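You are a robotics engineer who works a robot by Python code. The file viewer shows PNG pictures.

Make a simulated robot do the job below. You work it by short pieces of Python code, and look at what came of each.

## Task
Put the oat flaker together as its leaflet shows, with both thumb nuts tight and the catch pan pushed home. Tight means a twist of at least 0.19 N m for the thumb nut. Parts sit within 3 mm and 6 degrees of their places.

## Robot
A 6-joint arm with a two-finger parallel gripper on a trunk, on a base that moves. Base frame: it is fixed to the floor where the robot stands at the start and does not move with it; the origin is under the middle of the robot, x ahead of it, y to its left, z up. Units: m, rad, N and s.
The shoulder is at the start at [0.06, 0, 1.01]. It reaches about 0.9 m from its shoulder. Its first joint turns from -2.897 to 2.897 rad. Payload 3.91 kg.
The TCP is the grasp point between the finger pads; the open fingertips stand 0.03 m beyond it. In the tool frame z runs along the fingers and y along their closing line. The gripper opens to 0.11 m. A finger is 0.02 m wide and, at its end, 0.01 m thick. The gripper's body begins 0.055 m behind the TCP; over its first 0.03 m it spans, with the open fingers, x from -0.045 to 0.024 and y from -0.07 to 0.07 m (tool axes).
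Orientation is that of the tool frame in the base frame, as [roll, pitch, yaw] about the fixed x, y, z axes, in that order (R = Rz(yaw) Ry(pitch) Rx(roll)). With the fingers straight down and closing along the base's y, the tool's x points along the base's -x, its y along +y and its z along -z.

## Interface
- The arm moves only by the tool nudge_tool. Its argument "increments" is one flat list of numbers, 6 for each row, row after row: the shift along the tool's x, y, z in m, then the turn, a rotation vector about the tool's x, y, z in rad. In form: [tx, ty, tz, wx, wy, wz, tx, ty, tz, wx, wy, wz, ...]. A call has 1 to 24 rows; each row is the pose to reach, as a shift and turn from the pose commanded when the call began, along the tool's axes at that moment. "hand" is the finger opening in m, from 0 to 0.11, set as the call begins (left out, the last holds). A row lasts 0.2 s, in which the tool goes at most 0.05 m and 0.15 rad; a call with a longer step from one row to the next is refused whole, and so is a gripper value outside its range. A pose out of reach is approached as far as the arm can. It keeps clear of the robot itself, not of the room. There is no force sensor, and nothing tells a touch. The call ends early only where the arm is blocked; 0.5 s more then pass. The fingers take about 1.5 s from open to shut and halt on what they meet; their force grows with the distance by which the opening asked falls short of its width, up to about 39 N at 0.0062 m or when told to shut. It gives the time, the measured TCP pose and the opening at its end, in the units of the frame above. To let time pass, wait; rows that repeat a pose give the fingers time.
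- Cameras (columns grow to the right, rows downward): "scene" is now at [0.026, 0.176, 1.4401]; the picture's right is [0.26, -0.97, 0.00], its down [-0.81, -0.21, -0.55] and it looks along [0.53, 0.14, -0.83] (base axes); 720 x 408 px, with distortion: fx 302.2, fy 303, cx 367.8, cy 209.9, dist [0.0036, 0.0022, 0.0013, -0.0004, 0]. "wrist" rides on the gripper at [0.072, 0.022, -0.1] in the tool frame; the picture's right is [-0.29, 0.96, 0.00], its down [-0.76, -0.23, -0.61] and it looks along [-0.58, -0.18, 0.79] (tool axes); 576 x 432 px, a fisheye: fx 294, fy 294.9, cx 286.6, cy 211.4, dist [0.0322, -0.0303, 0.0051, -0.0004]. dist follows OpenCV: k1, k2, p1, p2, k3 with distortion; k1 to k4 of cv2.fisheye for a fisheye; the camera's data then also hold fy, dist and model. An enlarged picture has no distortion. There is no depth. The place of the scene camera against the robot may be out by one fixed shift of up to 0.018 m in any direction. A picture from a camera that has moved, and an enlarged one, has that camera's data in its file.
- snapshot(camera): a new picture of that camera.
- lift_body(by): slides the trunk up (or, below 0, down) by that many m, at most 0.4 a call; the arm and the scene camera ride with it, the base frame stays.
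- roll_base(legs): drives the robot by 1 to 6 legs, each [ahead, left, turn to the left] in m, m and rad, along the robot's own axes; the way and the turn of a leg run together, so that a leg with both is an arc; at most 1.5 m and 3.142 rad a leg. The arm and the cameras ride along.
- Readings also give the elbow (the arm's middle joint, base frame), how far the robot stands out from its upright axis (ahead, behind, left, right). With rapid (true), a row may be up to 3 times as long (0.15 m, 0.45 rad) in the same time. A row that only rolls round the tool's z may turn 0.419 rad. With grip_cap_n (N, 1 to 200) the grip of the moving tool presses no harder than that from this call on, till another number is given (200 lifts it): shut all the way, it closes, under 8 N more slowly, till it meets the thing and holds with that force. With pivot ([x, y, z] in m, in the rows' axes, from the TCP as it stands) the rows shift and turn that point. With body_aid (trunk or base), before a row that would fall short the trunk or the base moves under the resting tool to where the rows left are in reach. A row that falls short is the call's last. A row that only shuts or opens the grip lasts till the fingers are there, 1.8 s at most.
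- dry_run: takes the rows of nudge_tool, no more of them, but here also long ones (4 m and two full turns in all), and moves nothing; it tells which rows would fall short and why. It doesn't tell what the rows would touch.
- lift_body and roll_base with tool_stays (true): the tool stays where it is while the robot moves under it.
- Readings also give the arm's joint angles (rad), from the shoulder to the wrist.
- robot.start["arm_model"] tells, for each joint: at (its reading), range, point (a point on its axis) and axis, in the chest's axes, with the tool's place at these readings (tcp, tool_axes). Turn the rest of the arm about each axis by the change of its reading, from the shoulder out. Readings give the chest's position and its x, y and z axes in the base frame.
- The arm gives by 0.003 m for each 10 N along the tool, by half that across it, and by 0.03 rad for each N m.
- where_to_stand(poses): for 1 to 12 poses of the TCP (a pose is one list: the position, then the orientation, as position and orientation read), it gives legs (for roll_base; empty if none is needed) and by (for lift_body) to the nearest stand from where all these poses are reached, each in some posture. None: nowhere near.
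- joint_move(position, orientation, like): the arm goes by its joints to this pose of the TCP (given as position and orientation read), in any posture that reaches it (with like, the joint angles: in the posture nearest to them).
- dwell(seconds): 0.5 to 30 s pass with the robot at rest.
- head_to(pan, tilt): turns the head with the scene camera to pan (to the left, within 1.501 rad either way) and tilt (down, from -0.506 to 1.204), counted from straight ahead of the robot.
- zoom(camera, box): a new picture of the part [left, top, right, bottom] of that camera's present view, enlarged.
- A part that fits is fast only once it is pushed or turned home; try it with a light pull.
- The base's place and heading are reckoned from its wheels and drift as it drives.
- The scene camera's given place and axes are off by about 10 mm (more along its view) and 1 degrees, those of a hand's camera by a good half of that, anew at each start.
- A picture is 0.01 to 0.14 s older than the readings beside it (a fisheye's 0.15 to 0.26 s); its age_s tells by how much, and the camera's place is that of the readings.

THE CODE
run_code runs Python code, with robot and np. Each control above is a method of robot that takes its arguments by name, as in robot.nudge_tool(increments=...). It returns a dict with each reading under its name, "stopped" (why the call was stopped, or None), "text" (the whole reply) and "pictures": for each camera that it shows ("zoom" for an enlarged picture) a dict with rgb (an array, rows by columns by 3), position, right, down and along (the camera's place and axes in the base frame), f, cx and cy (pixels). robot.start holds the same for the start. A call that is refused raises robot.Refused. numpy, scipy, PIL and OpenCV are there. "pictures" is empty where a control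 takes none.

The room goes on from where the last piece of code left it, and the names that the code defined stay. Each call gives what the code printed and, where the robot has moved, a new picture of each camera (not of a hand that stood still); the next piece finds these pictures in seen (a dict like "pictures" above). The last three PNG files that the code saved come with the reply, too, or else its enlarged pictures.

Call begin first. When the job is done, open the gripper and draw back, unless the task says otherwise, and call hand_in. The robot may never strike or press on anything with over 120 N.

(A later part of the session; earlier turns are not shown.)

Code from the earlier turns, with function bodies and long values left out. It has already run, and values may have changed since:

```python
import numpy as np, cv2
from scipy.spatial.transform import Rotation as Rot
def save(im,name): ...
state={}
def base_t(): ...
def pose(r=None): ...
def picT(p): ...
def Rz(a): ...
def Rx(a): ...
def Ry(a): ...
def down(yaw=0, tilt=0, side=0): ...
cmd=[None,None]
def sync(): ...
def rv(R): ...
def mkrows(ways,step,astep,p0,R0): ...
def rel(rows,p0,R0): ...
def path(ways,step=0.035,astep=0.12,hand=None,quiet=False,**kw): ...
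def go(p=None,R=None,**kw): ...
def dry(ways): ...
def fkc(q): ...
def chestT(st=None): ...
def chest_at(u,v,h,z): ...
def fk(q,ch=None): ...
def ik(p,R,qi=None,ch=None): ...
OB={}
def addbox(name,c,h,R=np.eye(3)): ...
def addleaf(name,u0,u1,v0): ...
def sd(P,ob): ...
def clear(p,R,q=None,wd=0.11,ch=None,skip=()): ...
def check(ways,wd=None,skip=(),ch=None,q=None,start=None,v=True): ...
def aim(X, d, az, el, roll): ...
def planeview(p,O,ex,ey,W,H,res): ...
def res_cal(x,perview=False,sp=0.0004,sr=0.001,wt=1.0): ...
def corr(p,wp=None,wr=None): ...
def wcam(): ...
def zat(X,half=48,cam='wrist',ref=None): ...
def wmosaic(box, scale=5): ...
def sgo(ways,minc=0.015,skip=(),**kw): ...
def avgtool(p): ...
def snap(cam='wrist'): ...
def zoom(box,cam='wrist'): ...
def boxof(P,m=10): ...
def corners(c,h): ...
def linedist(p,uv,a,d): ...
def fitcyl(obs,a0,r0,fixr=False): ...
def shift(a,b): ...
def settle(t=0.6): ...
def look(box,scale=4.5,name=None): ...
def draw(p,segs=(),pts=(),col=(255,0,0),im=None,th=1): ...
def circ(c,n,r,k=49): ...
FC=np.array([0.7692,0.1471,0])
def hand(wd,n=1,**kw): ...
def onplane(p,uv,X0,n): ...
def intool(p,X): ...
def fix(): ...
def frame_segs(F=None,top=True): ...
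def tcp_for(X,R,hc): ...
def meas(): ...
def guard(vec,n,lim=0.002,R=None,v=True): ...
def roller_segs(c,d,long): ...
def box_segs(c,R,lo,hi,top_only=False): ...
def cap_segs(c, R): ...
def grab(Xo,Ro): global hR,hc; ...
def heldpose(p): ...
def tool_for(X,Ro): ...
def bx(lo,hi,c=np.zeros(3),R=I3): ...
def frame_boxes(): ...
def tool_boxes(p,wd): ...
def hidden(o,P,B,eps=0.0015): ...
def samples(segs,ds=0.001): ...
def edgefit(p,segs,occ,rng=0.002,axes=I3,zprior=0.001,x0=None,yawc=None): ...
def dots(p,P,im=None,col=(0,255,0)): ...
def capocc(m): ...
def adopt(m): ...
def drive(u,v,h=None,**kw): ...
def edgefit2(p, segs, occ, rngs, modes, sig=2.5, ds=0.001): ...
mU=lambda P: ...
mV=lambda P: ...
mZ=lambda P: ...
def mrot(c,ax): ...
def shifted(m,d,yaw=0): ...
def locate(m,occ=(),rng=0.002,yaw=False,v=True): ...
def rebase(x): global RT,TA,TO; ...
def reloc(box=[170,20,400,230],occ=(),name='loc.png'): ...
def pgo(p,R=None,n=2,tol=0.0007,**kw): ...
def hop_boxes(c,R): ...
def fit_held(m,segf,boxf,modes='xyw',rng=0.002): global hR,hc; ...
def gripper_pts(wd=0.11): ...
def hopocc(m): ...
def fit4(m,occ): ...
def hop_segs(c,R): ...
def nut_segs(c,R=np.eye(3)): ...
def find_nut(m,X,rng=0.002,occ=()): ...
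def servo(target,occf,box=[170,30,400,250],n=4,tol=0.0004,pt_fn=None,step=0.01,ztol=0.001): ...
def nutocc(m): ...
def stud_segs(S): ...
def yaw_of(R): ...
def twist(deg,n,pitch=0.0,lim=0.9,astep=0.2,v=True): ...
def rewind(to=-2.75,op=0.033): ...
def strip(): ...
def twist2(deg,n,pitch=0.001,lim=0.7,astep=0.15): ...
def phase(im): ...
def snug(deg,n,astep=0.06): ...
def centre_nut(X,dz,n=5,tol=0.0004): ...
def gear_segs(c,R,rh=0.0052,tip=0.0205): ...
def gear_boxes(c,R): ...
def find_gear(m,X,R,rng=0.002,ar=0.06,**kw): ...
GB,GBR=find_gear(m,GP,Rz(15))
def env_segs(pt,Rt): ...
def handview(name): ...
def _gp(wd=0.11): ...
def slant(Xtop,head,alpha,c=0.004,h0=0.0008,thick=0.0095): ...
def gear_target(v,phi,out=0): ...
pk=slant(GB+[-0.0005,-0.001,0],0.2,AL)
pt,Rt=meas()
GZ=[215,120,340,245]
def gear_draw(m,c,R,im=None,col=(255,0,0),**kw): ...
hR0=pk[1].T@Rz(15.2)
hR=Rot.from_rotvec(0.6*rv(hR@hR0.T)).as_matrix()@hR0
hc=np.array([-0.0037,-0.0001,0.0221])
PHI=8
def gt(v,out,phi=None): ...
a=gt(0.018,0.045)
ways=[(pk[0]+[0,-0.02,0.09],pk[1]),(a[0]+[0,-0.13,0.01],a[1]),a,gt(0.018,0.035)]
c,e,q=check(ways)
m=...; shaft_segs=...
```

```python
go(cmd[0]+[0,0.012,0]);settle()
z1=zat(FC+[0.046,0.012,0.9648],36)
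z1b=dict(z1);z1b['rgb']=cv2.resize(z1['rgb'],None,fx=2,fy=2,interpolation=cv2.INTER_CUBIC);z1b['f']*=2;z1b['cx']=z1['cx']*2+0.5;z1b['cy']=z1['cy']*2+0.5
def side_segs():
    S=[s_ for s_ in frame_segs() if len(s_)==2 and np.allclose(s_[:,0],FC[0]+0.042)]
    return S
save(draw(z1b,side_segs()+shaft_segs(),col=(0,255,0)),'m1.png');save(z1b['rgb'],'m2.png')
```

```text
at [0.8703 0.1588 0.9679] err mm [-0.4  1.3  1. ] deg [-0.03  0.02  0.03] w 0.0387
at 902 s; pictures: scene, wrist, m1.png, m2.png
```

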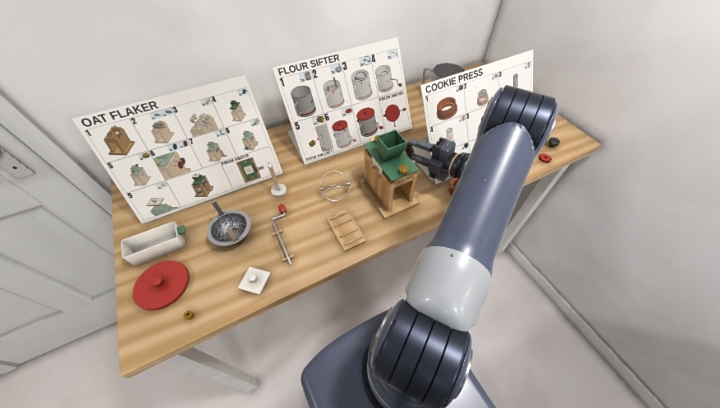

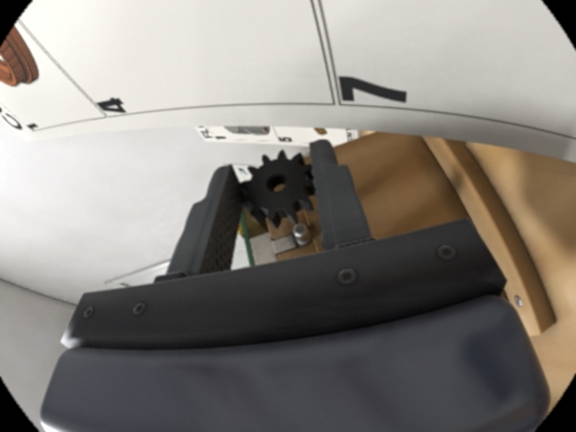

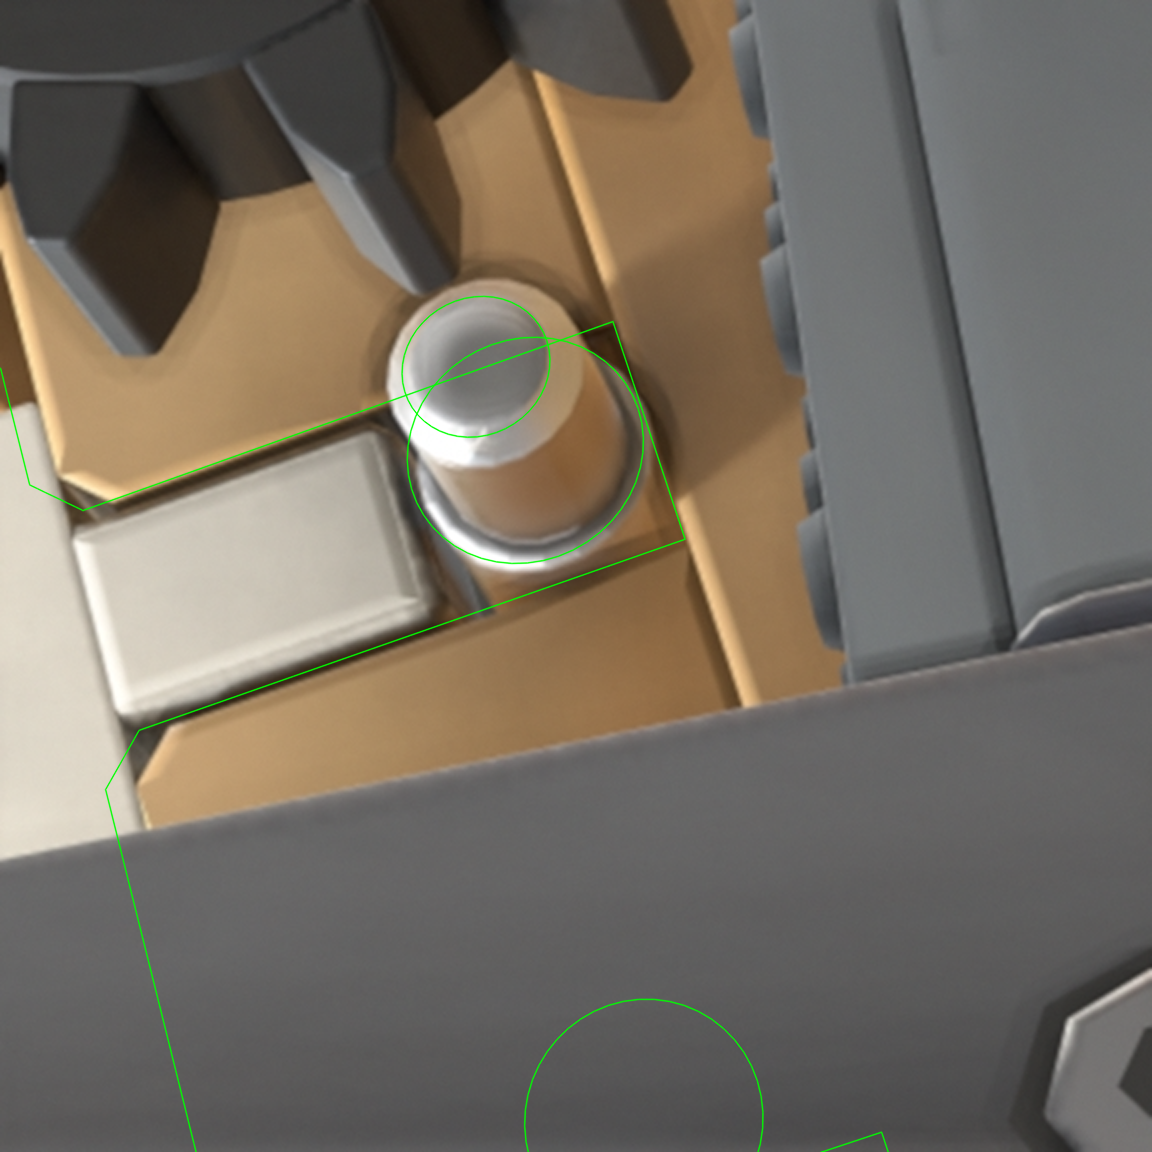

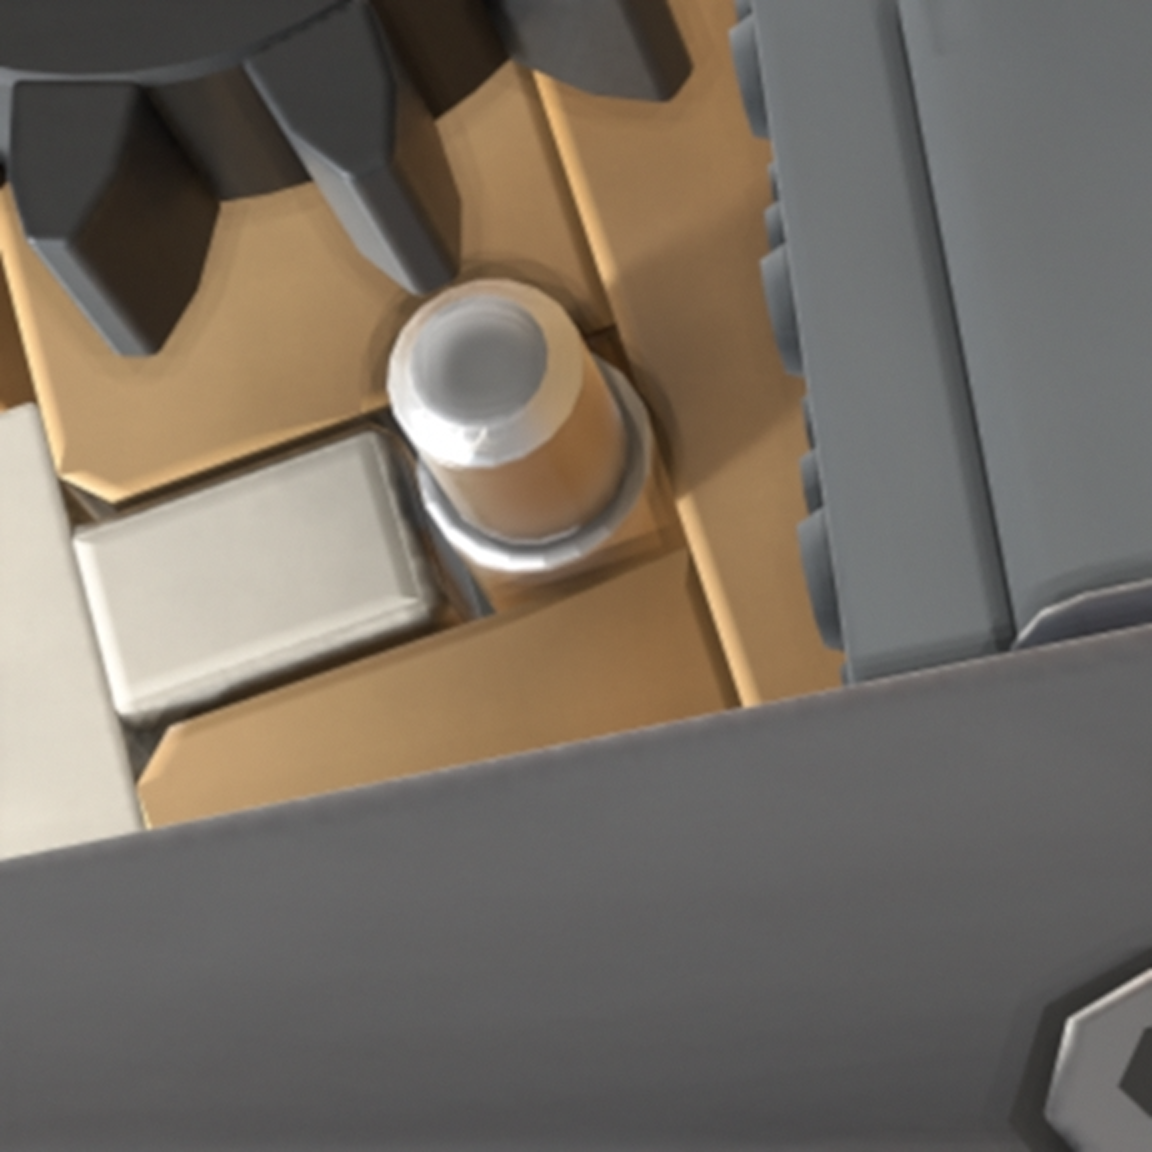

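```python
def frame_segs(F=None):
    F=FC if F is None else F;S=[];zt=0.9849
    for su in(-1,1):
        for u in(0.030,0.042):
            prof=[(-0.0745,0.862),(-0.0745,zt),(-0.0252,zt),(-0.0232,zt-0.0017),(-0.0232,0.9598),(-0.0128,0.9598),(-0.0128,zt-0.0017),(-0.0108,zt),(0.0108,zt),(0.0128,zt-0.0017),(0.0128,0.9598),(0.0232,0.9598),(0.0232,zt-0.0017),(0.0252,zt),(0.0745,zt),(0.0745,0.862)]
            if u==0.030: prof=prof[1:-1]
            for a,b in zip(prof[:-1],prof[1:]): S.append([[su*u,*a],[su*u,*b]])
        S.append([[su*0.042,-0.0745,0.862],[su*0.042,0.0745,0.862]])
        for sv in(-1,1): S.append(circ([su*0.0518,sv*0.0658,0.8632],[0,0,1],0.003))
    q=[[-0.0612,-0.087,0.8615],[0.0612,-0.087,0.8615],[0.0612,0.0825,0.8615],[-0.0612,0.0825,0.8615]]
    for i in range(4): S.append([q[i],q[(i+1)%4]])
    return [np.array(s_)+F for s_ in S]
adopt(z1)
X,Rr=gear_target(0.018,PHI,0.02)
go(cmd[0]+(X-heldpose(z1)[0]),step=0.008)
for i in range(3):
    pt,Rt=meas();e=pt+Rt@hc-X;print(np.round(e*1000,1))
    if np.abs(e[1:]).max()<0.0007: break
    cmd[0],cmd[1]=pt,Rt;go(pt-0.55*e,quiet=True)
pt,Rt=meas();cmd[0],cmd[1]=pt,Rt
guard([-0.016,0,0],8,lim=0.003)
m=look([190,110,380,270],5);print(heldpose(m)[0]-gear_target(0.018,PHI)[0])
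save(gear_draw(m,*heldpose(m),im=draw(m,side_segs()+shaft_segs(),col=(0,255,0))),'m1.png')
```

```text
at [0.8552 0.1471 0.9671] err mm [-0.7  0.2 -0. ] deg [-0.05 -0.02  0.05] w 0.0387
[0.  0.1 0.1]
1 [0.8542 0.1466 0.9669] err [ 0.2 -0.3 -0.3] [-0.04 -0.08 -0.02] 0.0387
2 [0.8522 0.1477 0.9674] err [0.2 0.8 0.2] [-0.04 -0.07  0.01] 0.0387
3 [0.8504 0.1469 0.9671] err [ 0.3  0.  -0.1] [ 0.09 -0.03 -0.05] 0.0387
4 [0.8487 0.1461 0.9669] err [ 0.7 -0.8 -0.3] [ 0.03 -0.03 -0.01] 0.0387
5 [0.8453 0.1456 0.9662] err [-0.8 -1.3 -1. ] [ 0.02 -0.06  0.  ] 0.0387
6 [0.844  0.146  0.9663] err [-0.  -0.9 -0.9] [0.02 0.01 0.01] 0.0387
7 [0.8415 0.1457 0.9666] err [-0.5 -1.2 -0.6] [ 0.06 -0.03 -0.02] 0.0387
8 [0.8388 0.1473 0.9671] err [-1.2  0.4 -0.2] [ 0.1   0.02 -0.03] 0.0387
[ 0.0028  0.0005 -0.    ]
at 913 s; pictures: scene, wrist, m1.png
```

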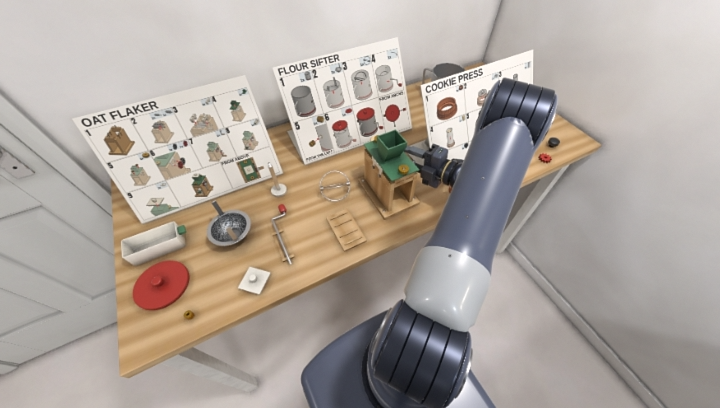

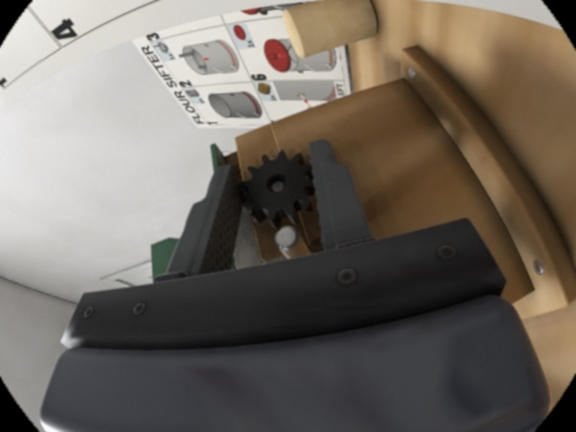

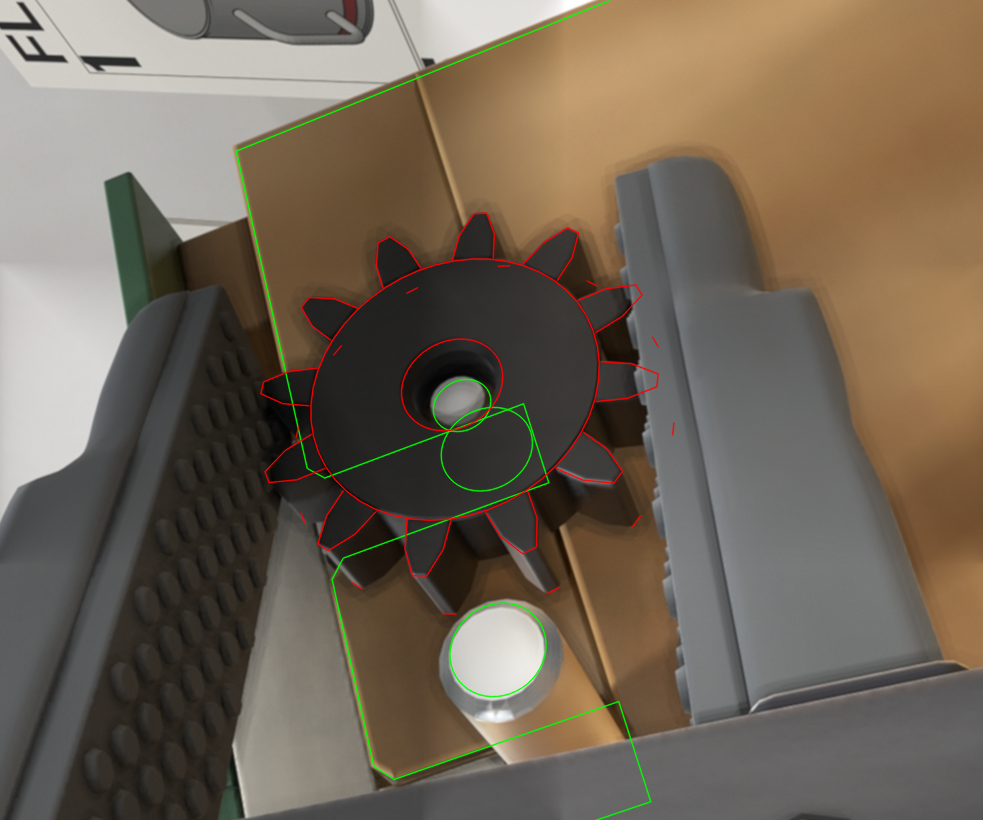

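```python
guard([-0.010,0,0],10,lim=0.0032)
m=look([190,110,380,270],5);print(heldpose(m)[0]-gear_target(0.018,PHI)[0])
save(gear_draw(m,*heldpose(m),im=draw(m,side_segs()+shaft_segs(),col=(0,255,0))),'m1.png')
```

```text
1 [0.8383 0.1478 0.9673] err [-0.7  0.9  0.1] [ 0.07  0.02 -0.04] 0.0387
2 [0.8383 0.1478 0.9673] err [0.3 0.9 0.1] [ 0.07  0.02 -0.05] 0.0387
3 [0.8369 0.1457 0.967 ] err [-0.1 -1.2 -0.3] [ 0.21  0.04 -0.14] 0.0387
4 [0.8367 0.1458 0.9668] err [ 0.7 -1.1 -0.4] [ 0.24  0.07 -0.14] 0.0387
5 [0.8352 0.147  0.9658] err [ 0.2  0.1 -1.4] [ 0.22  0.02 -0.15] 0.0387
6 [0.8345 0.1471 0.9665] err [ 0.5  0.2 -0.7] [ 0.29  0.04 -0.18] 0.0387
7 [0.8345 0.1471 0.9665] err [ 1.4  0.2 -0.7] [ 0.14 -0.04 -0.24] 0.0387
8 [0.8344 0.1465 0.9669] err [ 2.4 -0.4 -0.3] [ 0.05 -0.1  -0.33] 0.0387
9 [0.8344 0.1465 0.9669] err [ 3.4 -0.4 -0.3] [ 0.04 -0.11 -0.35] 0.0387
contact
[-0.0015 -0.0003 -0.0002]
at 921 s; pictures: scene, wrist, m1.png
```

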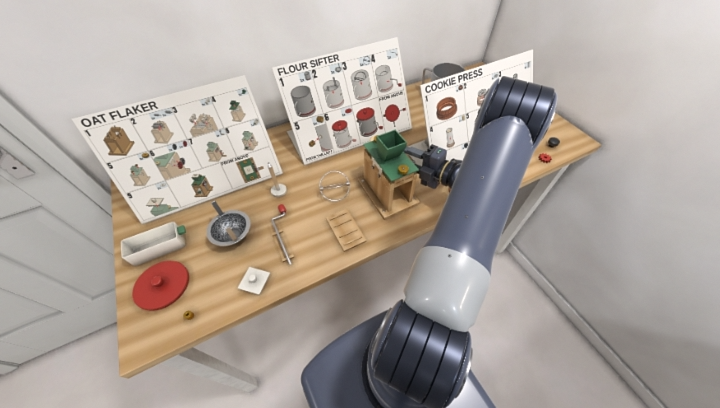

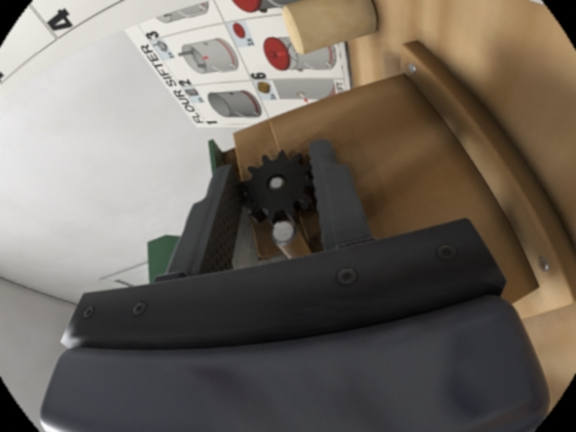

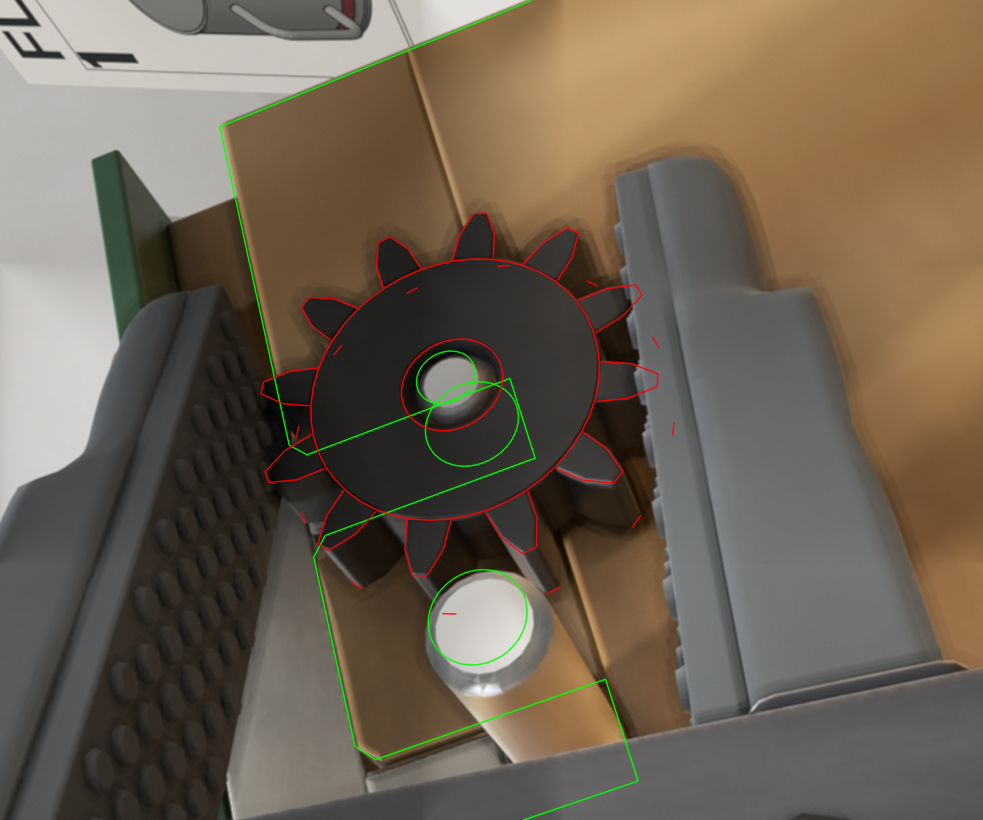

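```python
u0=meas()[0][0];c0=cmd[0].copy()
for du in (0,0.0015,0.003,0.004):
    go([u0+du,c0[1],c0[2]],quiet=True);pt,Rt=meas();print(du,'moved %.1f'%((pt[0]-u0)*1000))
z1=zat(pt+Rt@hc,25);save(z1['rgb'],'m1.png')
```

```text
0 moved 0.1
0.0015 moved 0.5
0.003 moved 2.7
0.004 moved 2.8
at 926 s; pictures: scene, wrist, m1.png
```

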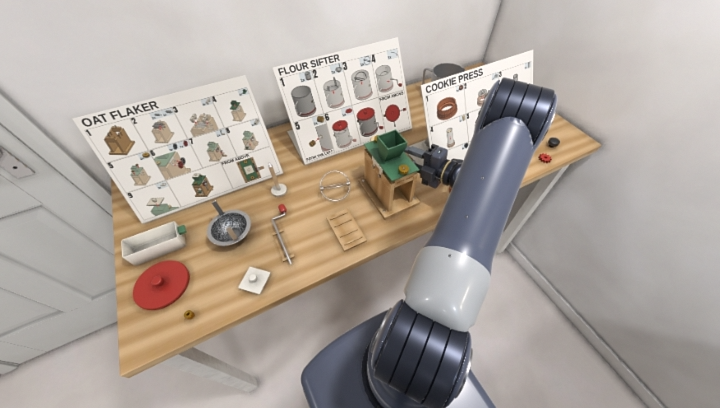

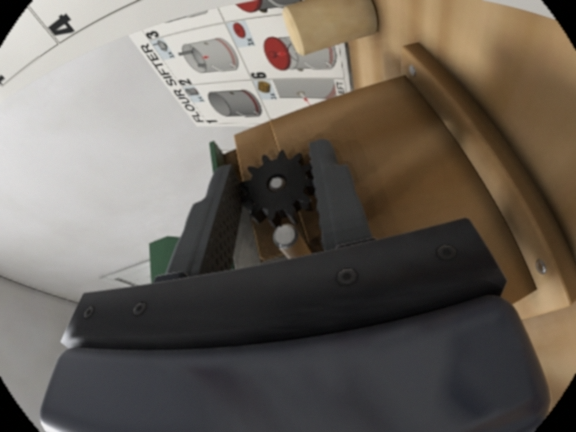

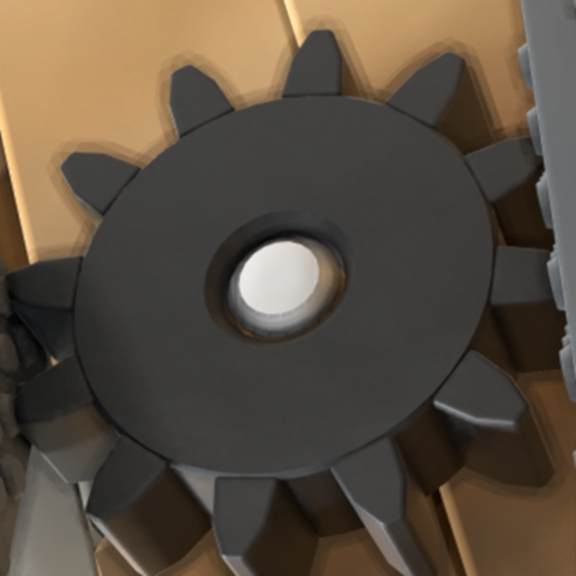

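```python
go([u0+0.0055,c0[1],c0[2]],quiet=True);pt,Rt=meas();print('moved %.1f'%((pt[0]-u0)*1000))
z1=zat(pt+Rt@hc,25);save(z1['rgb'],'m1.png')
go([u0-0.002,c0[1],c0[2]],quiet=True,step=0.002);pt,Rt=meas();print('moved %.1f'%((pt[0]-u0)*1000))
go([u0+0.0015,c0[1],c0[2]],quiet=True);pt,Rt=meas();print('moved %.1f'%((pt[0]-u0)*1000))
GBf=(pt+Rt@hc,Rt@hR)
hand(0.048);HELDP=np.zeros((0,4))
addbox('gearB',FC+[0.049,0.018,0.9648],[0.005,0.0205,0.0205])
go(cmd[0]+[0.018,-0.004,0],step=0.008)
m=look([190,110,380,270],5);save(gear_draw(m,*GBf),'m2.png')
```

```text
moved 2.8
moved 0.5
moved 1.1
width 0.0476
at [0.8538 0.144  0.9668] err mm [-0.   1.2 -0.4] deg [0.2  0.15 0.02] w 0.0476
at 931 s; pictures: scene, wrist, m1.png, m2.png
```

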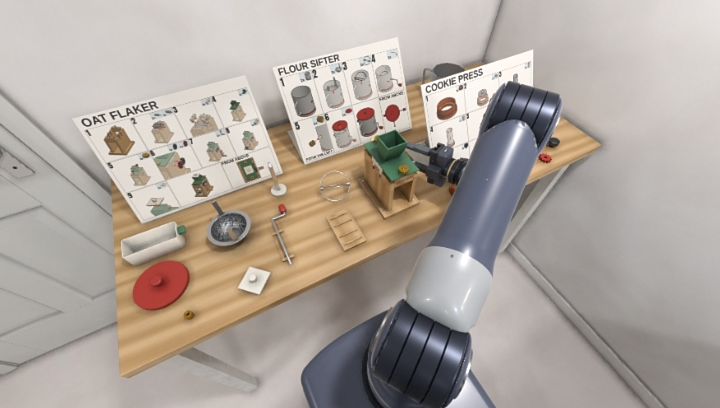

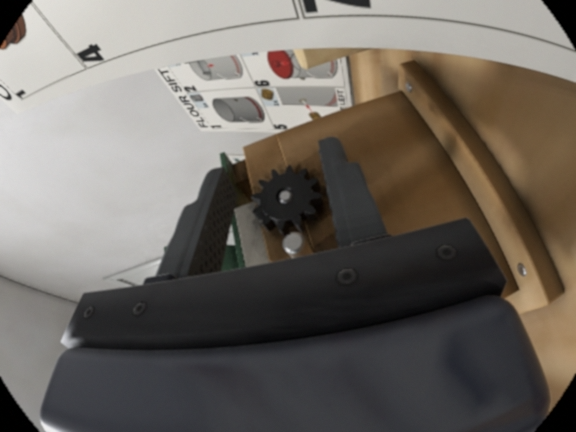

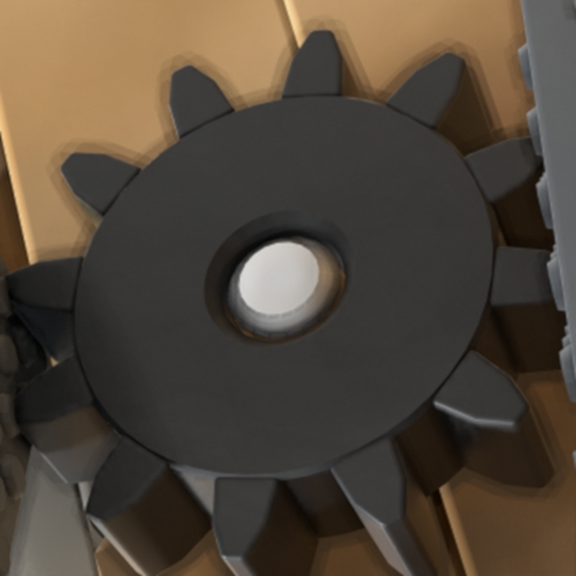

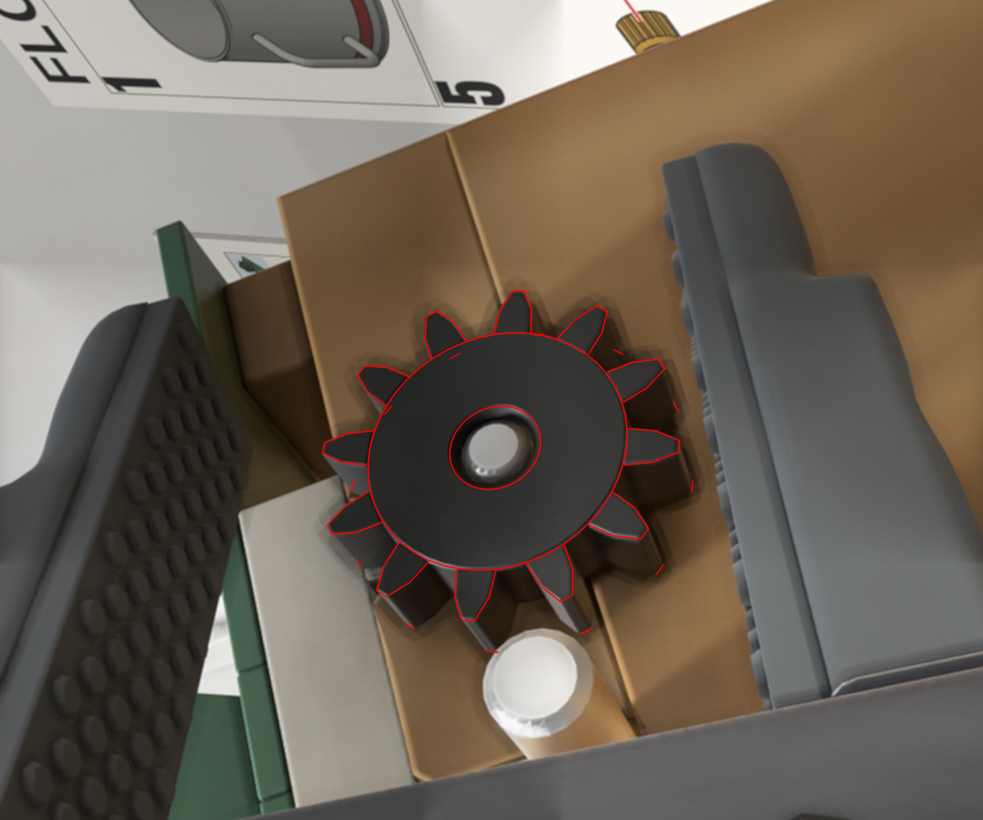

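```python
import inspect
print(GBf, GZ, hc, hR)
print(pose(), cmd)
```

```text
(array([0.8227, 0.165 , 0.9645]), array([[ 0.0021,  0.0033,  1.    ],
       [ 0.1251,  0.9921, -0.0035],
       [-0.9921,  0.1251,  0.0016]])) [215, 120, 340, 245] [-0.0037 -0.0001  0.0221] [[ 0.1139  0.4136  0.9033]
 [ 0.9663 -0.2574 -0.004 ]
 [ 0.2308  0.8733 -0.4289]]
(array([0.8537, 0.1439, 0.9668]), array([[ 0.9049, -0.0029, -0.4256],
       [ 0.4215, -0.1325,  0.8971],
       [-0.059 , -0.9912, -0.1187]])) [array([0.8539, 0.1429, 0.9672]), array([[ 0.9047, -0.0028, -0.4261],
       [ 0.4218, -0.1351,  0.8966],
       [-0.0601, -0.9908, -0.121 ]])]
at 931 s; pictures: none, as the robot has not moved
```

View /workdir/runs/start0/leaflet.png

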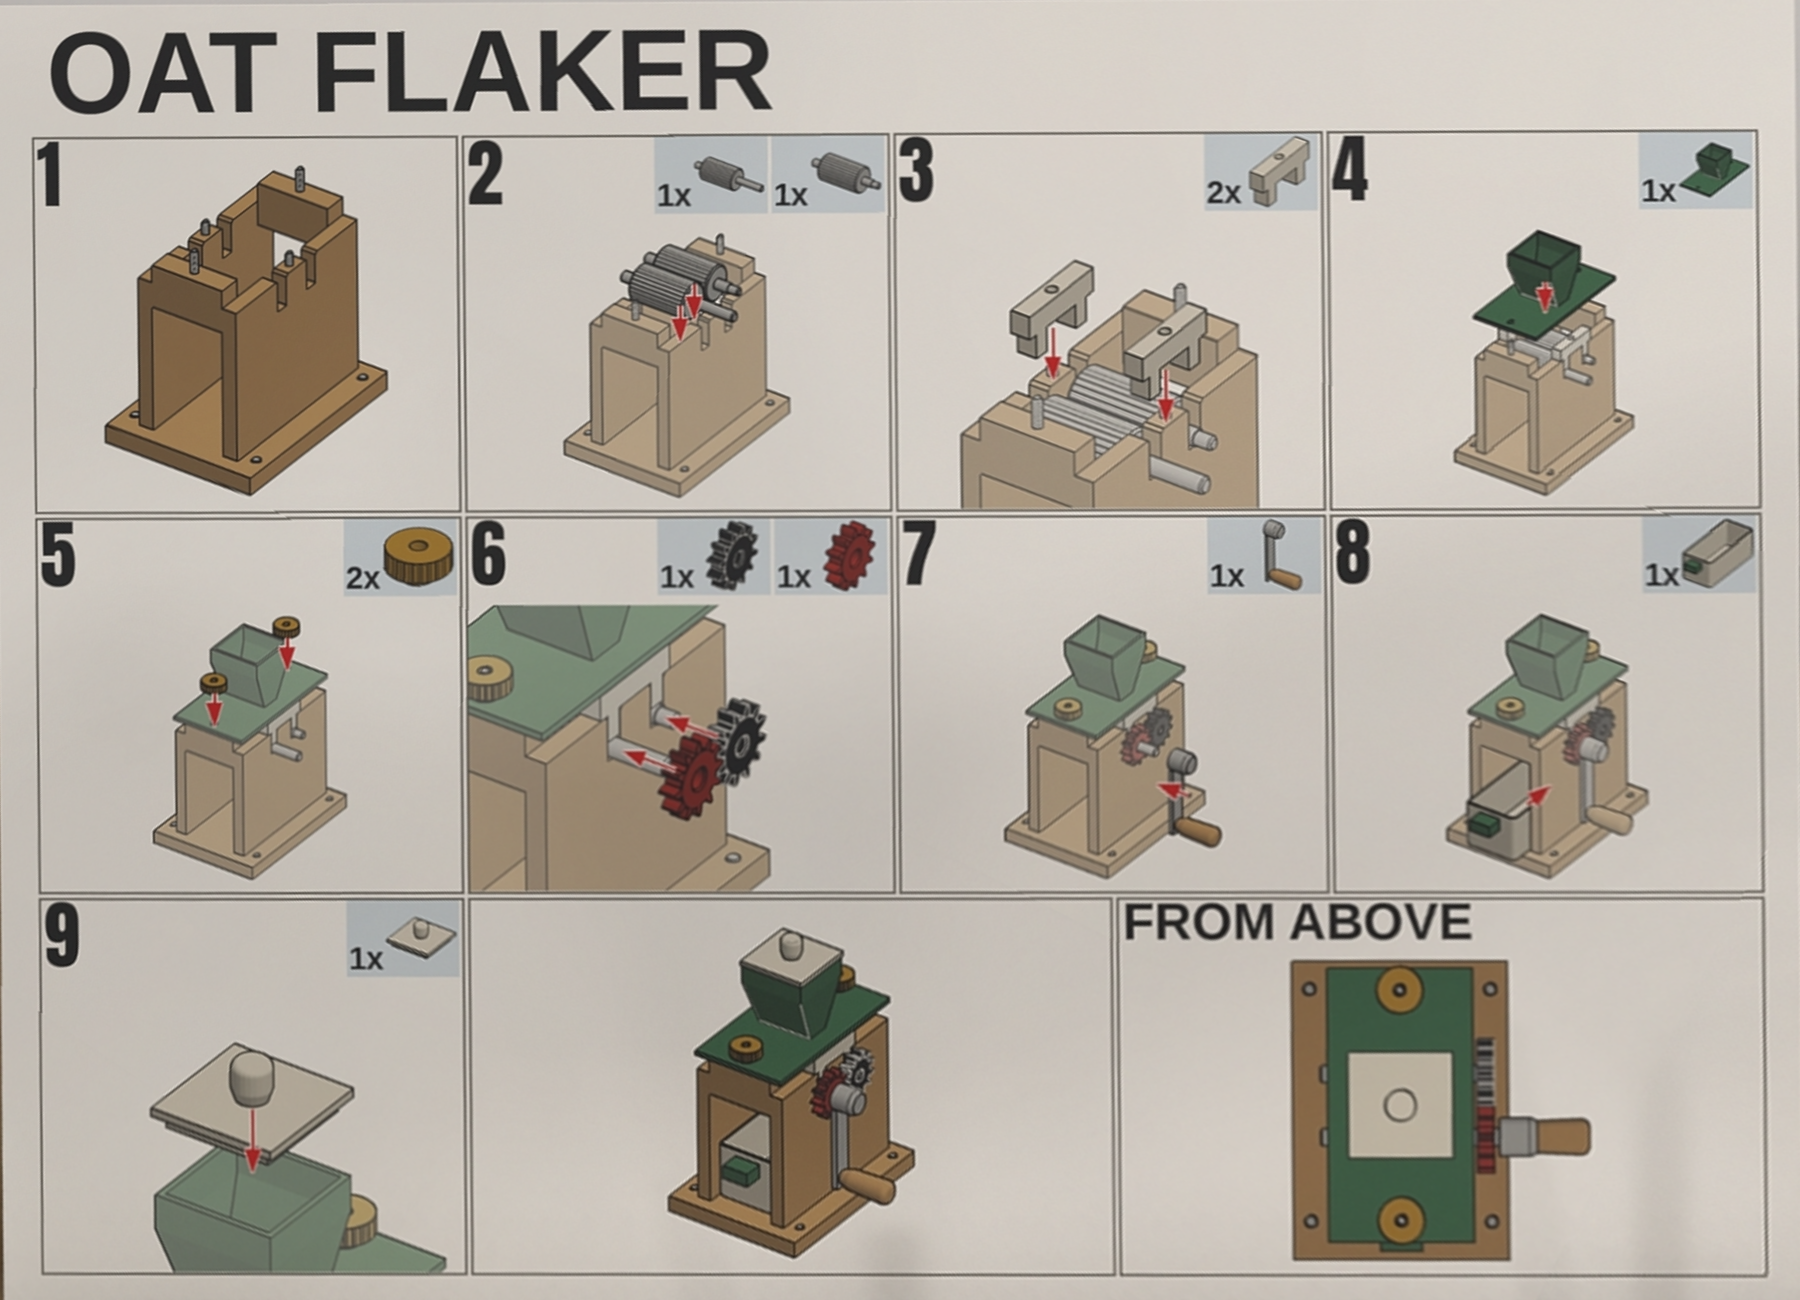

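```python
print({k:(np.round(v[0],3),np.round(v[1],3)) if len(v)==2 else v for k,v in OB.items()} if isinstance(OB,dict) else OB)
m=look([150,60,400,300],4)
im=gear_draw(m,*GBf); save(im,'a.png')
```

```text
{'cookie': (array([1.13  , 0.1652, 0.9714]), array([0.215, 0.006, 0.168]), array([[ 1.   , -0.   ,  0.   ],
       [ 0.   ,  0.866,  0.5  ],
       [-0.   , -0.5  ,  0.866]])), 'cookieb': (array([1.13 , 0.2  , 0.853]), array([0.215, 0.095, 0.003]), array([[1., 0., 0.],
       [0., 1., 0.],
       [0., 0., 1.]])), 'sifter': (array([0.795 , 0.446 , 0.9714]), array([0.212, 0.006, 0.168]), array([[ 1.   , -0.   ,  0.   ],
       [ 0.   ,  0.866,  0.5  ],
       [-0.   , -0.5  ,  0.866]])), 'sifterb': (array([0.775, 0.5  , 0.85 ]), array([0.215, 0.08 , 0.04 ]), array([[1., 0., 0.],
       [0., 1., 0.],
       [0., 0., 1.]])), 'oat': (array([0.26  , 0.44  , 0.9714]), array([0.22 , 0.006, 0.15 ]), array([[ 1.   , -0.   ,  0.   ],
       [ 0.   ,  0.866,  0.5  ],
       [-0.   , -0.5  ,  0.866]])), 'oatb': (array([0.26, 0.5 , 0.85]), array([0.22, 0.08, 0.04]), array([[1., 0., 0.],
       [0., 1., 0.],
       [0., 0., 1.]])), 'table': (array([0.78, 0.29, 0.83]), array([0.78, 0.32, 0.02]), array([[1., 0., 0.],
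       [0., 1., 0.],
       [0., 0., 1.]])), 'frame': (array([0.7692, 0.1471, 0.925 ]), array([0.042 , 0.0745, 0.075 ]), array([[1., 0., 0.],
       [0., 1., 0.],
       [0., 0., 1.]])), 'wallR': (array([1.67, 0.  , 1.  ]), array([0.1, 2. , 1. ]), array([[1., 0., 0.],
       [0., 1., 0.],
       [0., 0., 1.]])), 'wallB': (array([1.  , 0.72, 1.  ]), array([2. , 0.1, 1. ]), array([[1., 0., 0.],
       [0., 1., 0.],
       [0., 0., 1.]])), 'can': (array([1.2  , 0.43 , 0.925]), array([0.063, 0.063, 0.078]), array([[1., 0., 0.],
       [0., 1., 0.],
       [0., 0., 1.]])), 'studs': (array([0.7687, 0.147 , 1.    ]), array([0.004, 0.07 , 0.017]), array([[1., 0., 0.],
       [0., 1., 0.],
       [0., 0., 1.]])), 'tube': (array([1.404, 0.281, 0.91 ]), array([0.03, 0.03, 0.06]), array([[1., 0., 0.],
       [0., 1., 0.],
       [0., 0., 1.]])), 'plate': (array([0.7692, 0.1471, 1.0005]), array([0.0416, 0.0777, 0.002 ]), array([[1., 0., 0.],
       [0., 1., 0.],
       [0., 0., 1.]])), 'hopper': (array([0.7692, 0.1471, 1.033 ]), array([0.0286, 0.0286, 0.03  ]), array([[1., 0., 0.],
       [0., 1., 0.],
       [0., 0., 1.]])), 'nutF': (array([0.7692, 0.0816, 1.0107]), array([0.0135, 0.0135, 0.007 ]), array([[1., 0., 0.],
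       [0., 1., 0.],
       [0., 0., 1.]])), 'nutR': (array([0.7692, 0.2126, 1.0107]), array([0.0135, 0.0135, 0.007 ]), array([[1., 0., 0.],
       [0., 1., 0.],
       [0., 0., 1.]])), 'agit': (array([0.626, 0.221, 0.882]), array([0.048, 0.034, 0.034]), array([[ 0.9703,  0.2419,  0.    ],
       [-0.2419,  0.9703, -0.    ],
       [-0.    ,  0.    ,  1.    ]])), 'ring': (array([0.976, 0.041, 0.865]), array([0.034, 0.034, 0.016]), array([[1., 0., 0.],
       [0., 1., 0.],
       [0., 0., 1.]])), 'dough': (array([0.8 , 0.31, 0.89]), array([0.025, 0.025, 0.04 ]), array([[1., 0., 0.],
       [0., 1., 0.],
       [0., 0., 1.]])), 'fbase': (array([0.7692, 0.1451, 0.856 ]), array([0.0612, 0.085 , 0.006 ]), array([[1., 0., 0.],
       [0., 1., 0.],
       [0., 0., 1.]])), 'shaftL': (array([0.8272, 0.1291, 0.9648]), array([0.016, 0.005, 0.005]), array([[1., 0., 0.],
       [0., 1., 0.],
       [0., 0., 1.]])), 'shaftS': (array([0.8172, 0.1651, 0.9648]), array([0.006, 0.005, 0.005]), array([[1., 0., 0.],
       [0., 1., 0.],
       [0., 0., 1.]])), 'gearB': (array([0.8182, 0.1651, 0.9648]), array([0.005 , 0.0205, 0.0205]), array([[1., 0., 0.],
       [0., 1., 0.],
       [0., 0., 1.]]))}
at 932 s; pictures: scene, wrist, a.png
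```

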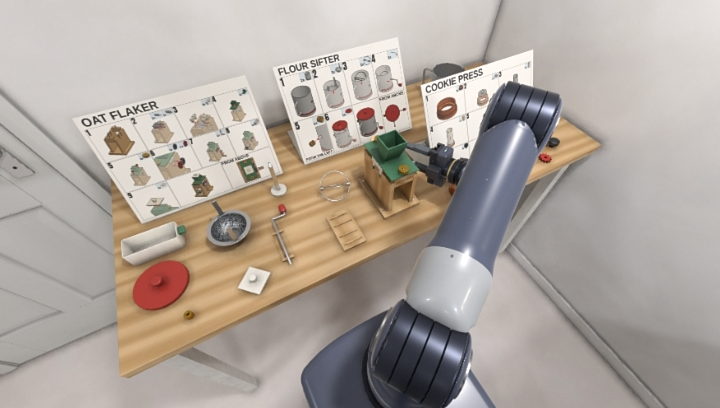

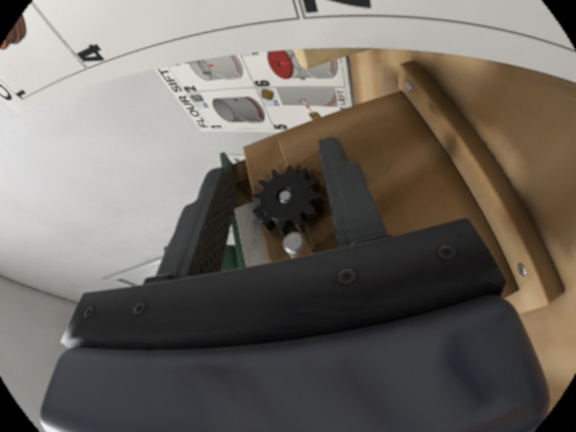

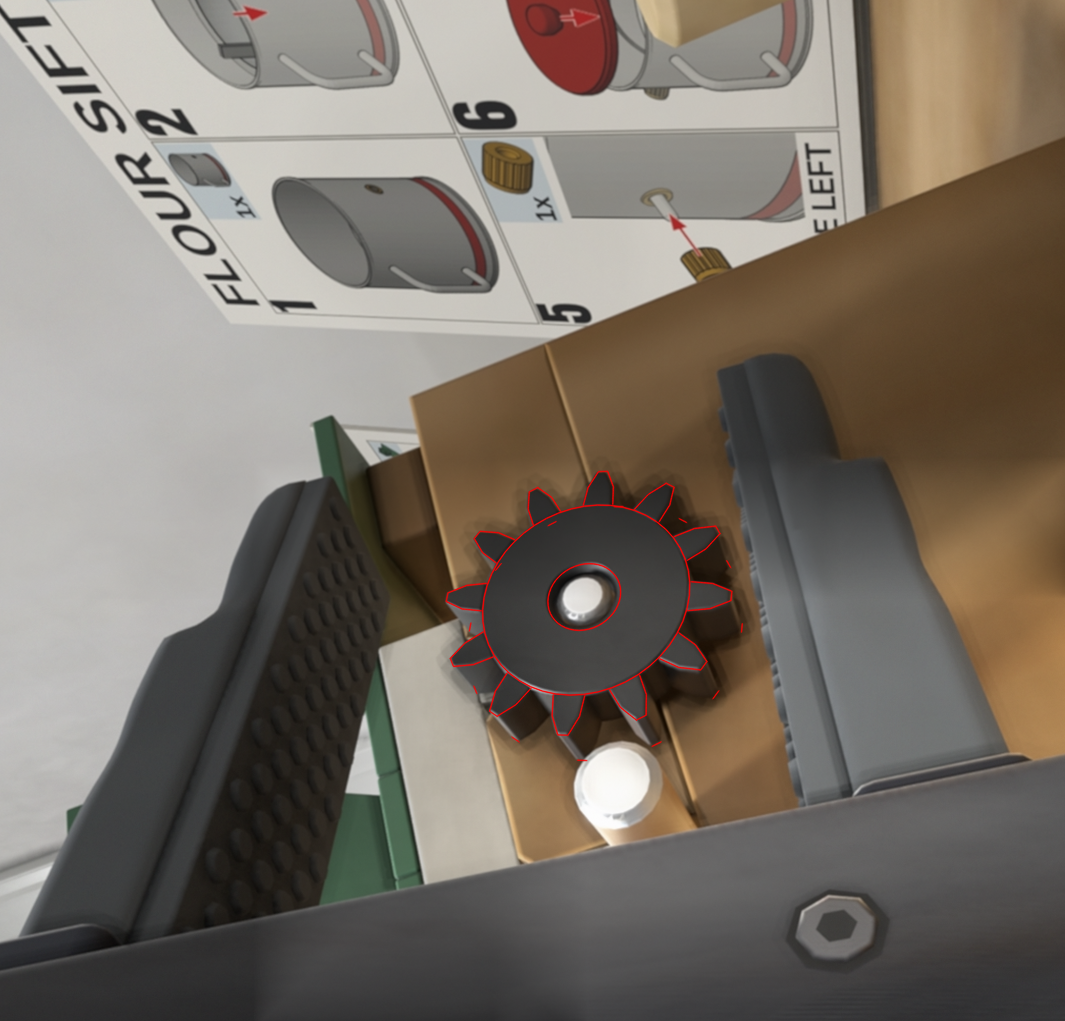

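```python
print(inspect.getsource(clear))
p1,R1=gt(0.018,0.045)
print(p1)
Rs=slant([0.885,0.015,0.8595],0.2,65)[1]
ways=[(p1,R1),(p1+[0,-0.13,0.01],R1),(np.array([0.886,-0.02,0.98]),Rs),(np.array([0.886,-0.03,1.03]),down(180,35)),(np.array([0.88,-0.04,1.12]),down(-179))]
for i in range(1,6): check(ways[:i])
```

```text
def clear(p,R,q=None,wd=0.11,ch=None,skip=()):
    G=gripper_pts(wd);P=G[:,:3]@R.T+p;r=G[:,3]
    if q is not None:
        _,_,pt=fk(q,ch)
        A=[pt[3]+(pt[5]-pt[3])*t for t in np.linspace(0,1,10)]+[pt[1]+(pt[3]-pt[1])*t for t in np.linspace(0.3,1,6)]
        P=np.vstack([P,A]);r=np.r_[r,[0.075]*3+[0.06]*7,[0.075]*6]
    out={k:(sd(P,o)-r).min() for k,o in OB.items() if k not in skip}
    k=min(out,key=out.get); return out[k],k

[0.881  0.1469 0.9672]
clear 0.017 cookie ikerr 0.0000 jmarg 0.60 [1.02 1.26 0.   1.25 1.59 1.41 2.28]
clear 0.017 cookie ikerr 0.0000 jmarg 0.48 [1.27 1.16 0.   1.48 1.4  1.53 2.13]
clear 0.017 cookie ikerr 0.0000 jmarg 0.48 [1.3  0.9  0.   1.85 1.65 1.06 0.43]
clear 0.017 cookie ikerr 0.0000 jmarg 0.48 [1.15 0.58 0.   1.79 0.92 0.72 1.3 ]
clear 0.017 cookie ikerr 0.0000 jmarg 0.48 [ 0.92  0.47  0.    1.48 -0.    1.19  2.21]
at 932 s; pictures: none, as the robot has not moved
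```

```python
p1,R1=gt(0.018,0.03)
ways=[(p1,R1),(p1+[0.01,-0.06,0.0],R1),(p1+[0.02,-0.13,0.01],R1),(np.array([0.886,-0.02,0.98]),Rs),(np.array([0.886,-0.03,1.03]),down(180,35)),(np.array([0.88,-0.04,1.12]),down(-179))]
sgo(ways[:3],minc=0.006,step=0.02)
sgo(ways[3:],minc=0.012)
sgo([(np.array([0.88,-0.04,1.12]),down(-90)),(np.array([0.88,-0.04,1.12]),down(0))])
print(state['joint angles'],base_t())
```

```text
clear 0.019 cookie ikerr 0.0000 jmarg 0.48 [1.27 1.17 0.   1.46 1.39 1.53 2.14]
at [0.8862 0.0161 0.9777] err mm [ 0.2 -0.8  0.5] deg [ 0.3  -0.09 -0.2 ] w 0.0476
clear 0.056 plate ikerr 0.0000 jmarg 0.51 [ 0.92  0.47  0.    1.48 -0.    1.19  2.21]
at [ 0.8806 -0.0398  1.1185] err mm [ 0.6  0.2 -1.5] deg [ 0.18 -0.2   0.04] w 0.0476
clear 0.128 plate ikerr 0.0000 jmarg 0.82 [ 0.92  0.47  0.    1.48 -0.    1.19 -0.91]
at [ 0.8807 -0.041   1.1184] err mm [ 0.7 -1.  -1.6] deg [-0.11  0.09 -0.01] w 0.0476
[0.925, 0.473, 0.0, 1.482, 0.002, 1.187, -0.913] [ 0.5314 -0.3704  1.58  ]
at 948 s; pictures: scene, wrist
```

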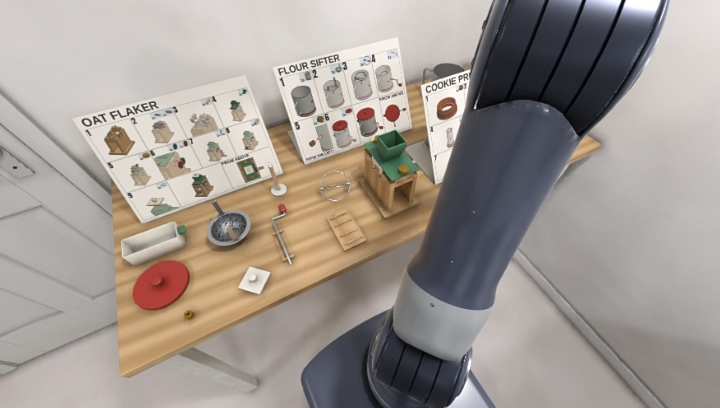

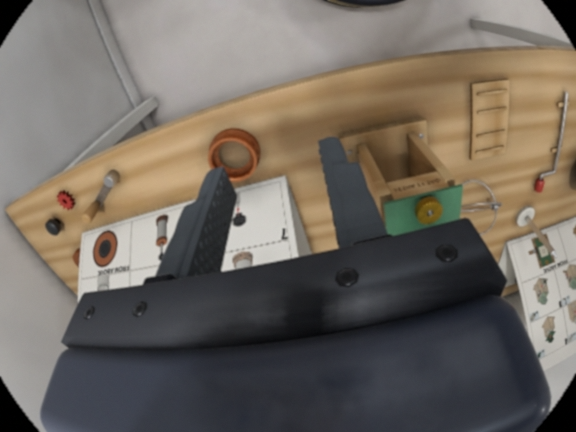

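```python
sgo((np.array([0.68,-0.04,1.15]),down(0)))
drive(0.95,-0.37)
sgo([(np.array([0.9,-0.02,1.15]),down(0)),(np.array([0.77,0.10,1.125]),down(0))])
b=reloc()
print(base_t())
```

```text
clear 0.127 nutF ikerr 0.0000 jmarg 0.81 [ 0.51  0.09  0.    1.85 -0.    1.2  -0.5 ]
at [ 0.6781 -0.0402  1.1497] err mm [-1.9 -0.2 -0.3] deg [-0.11  0.09 -0.01] w 0.0476
base [ 0.9579 -0.3659  1.578 ] tool [ 1.1026 -0.0359  1.1492]
clear 0.033 hopper ikerr 0.0000 jmarg 0.73 [-0.42  0.48  0.    1.45 -0.    1.21  0.43]
at [0.7682 0.0998 1.1266] err mm [-1.8 -0.2  1.6] deg [-0.06 -0.03 -0.3 ] w 0.0476
frame seen off by [4.4  3.35] score 1.34/0.74 n=940
frame seen off by [ 0.45  0.17 -7.62] score 2.16/1.01 n=938
[ 0.957  -0.368   1.5856]
at 956 s; pictures: scene, wrist, loc.png
```

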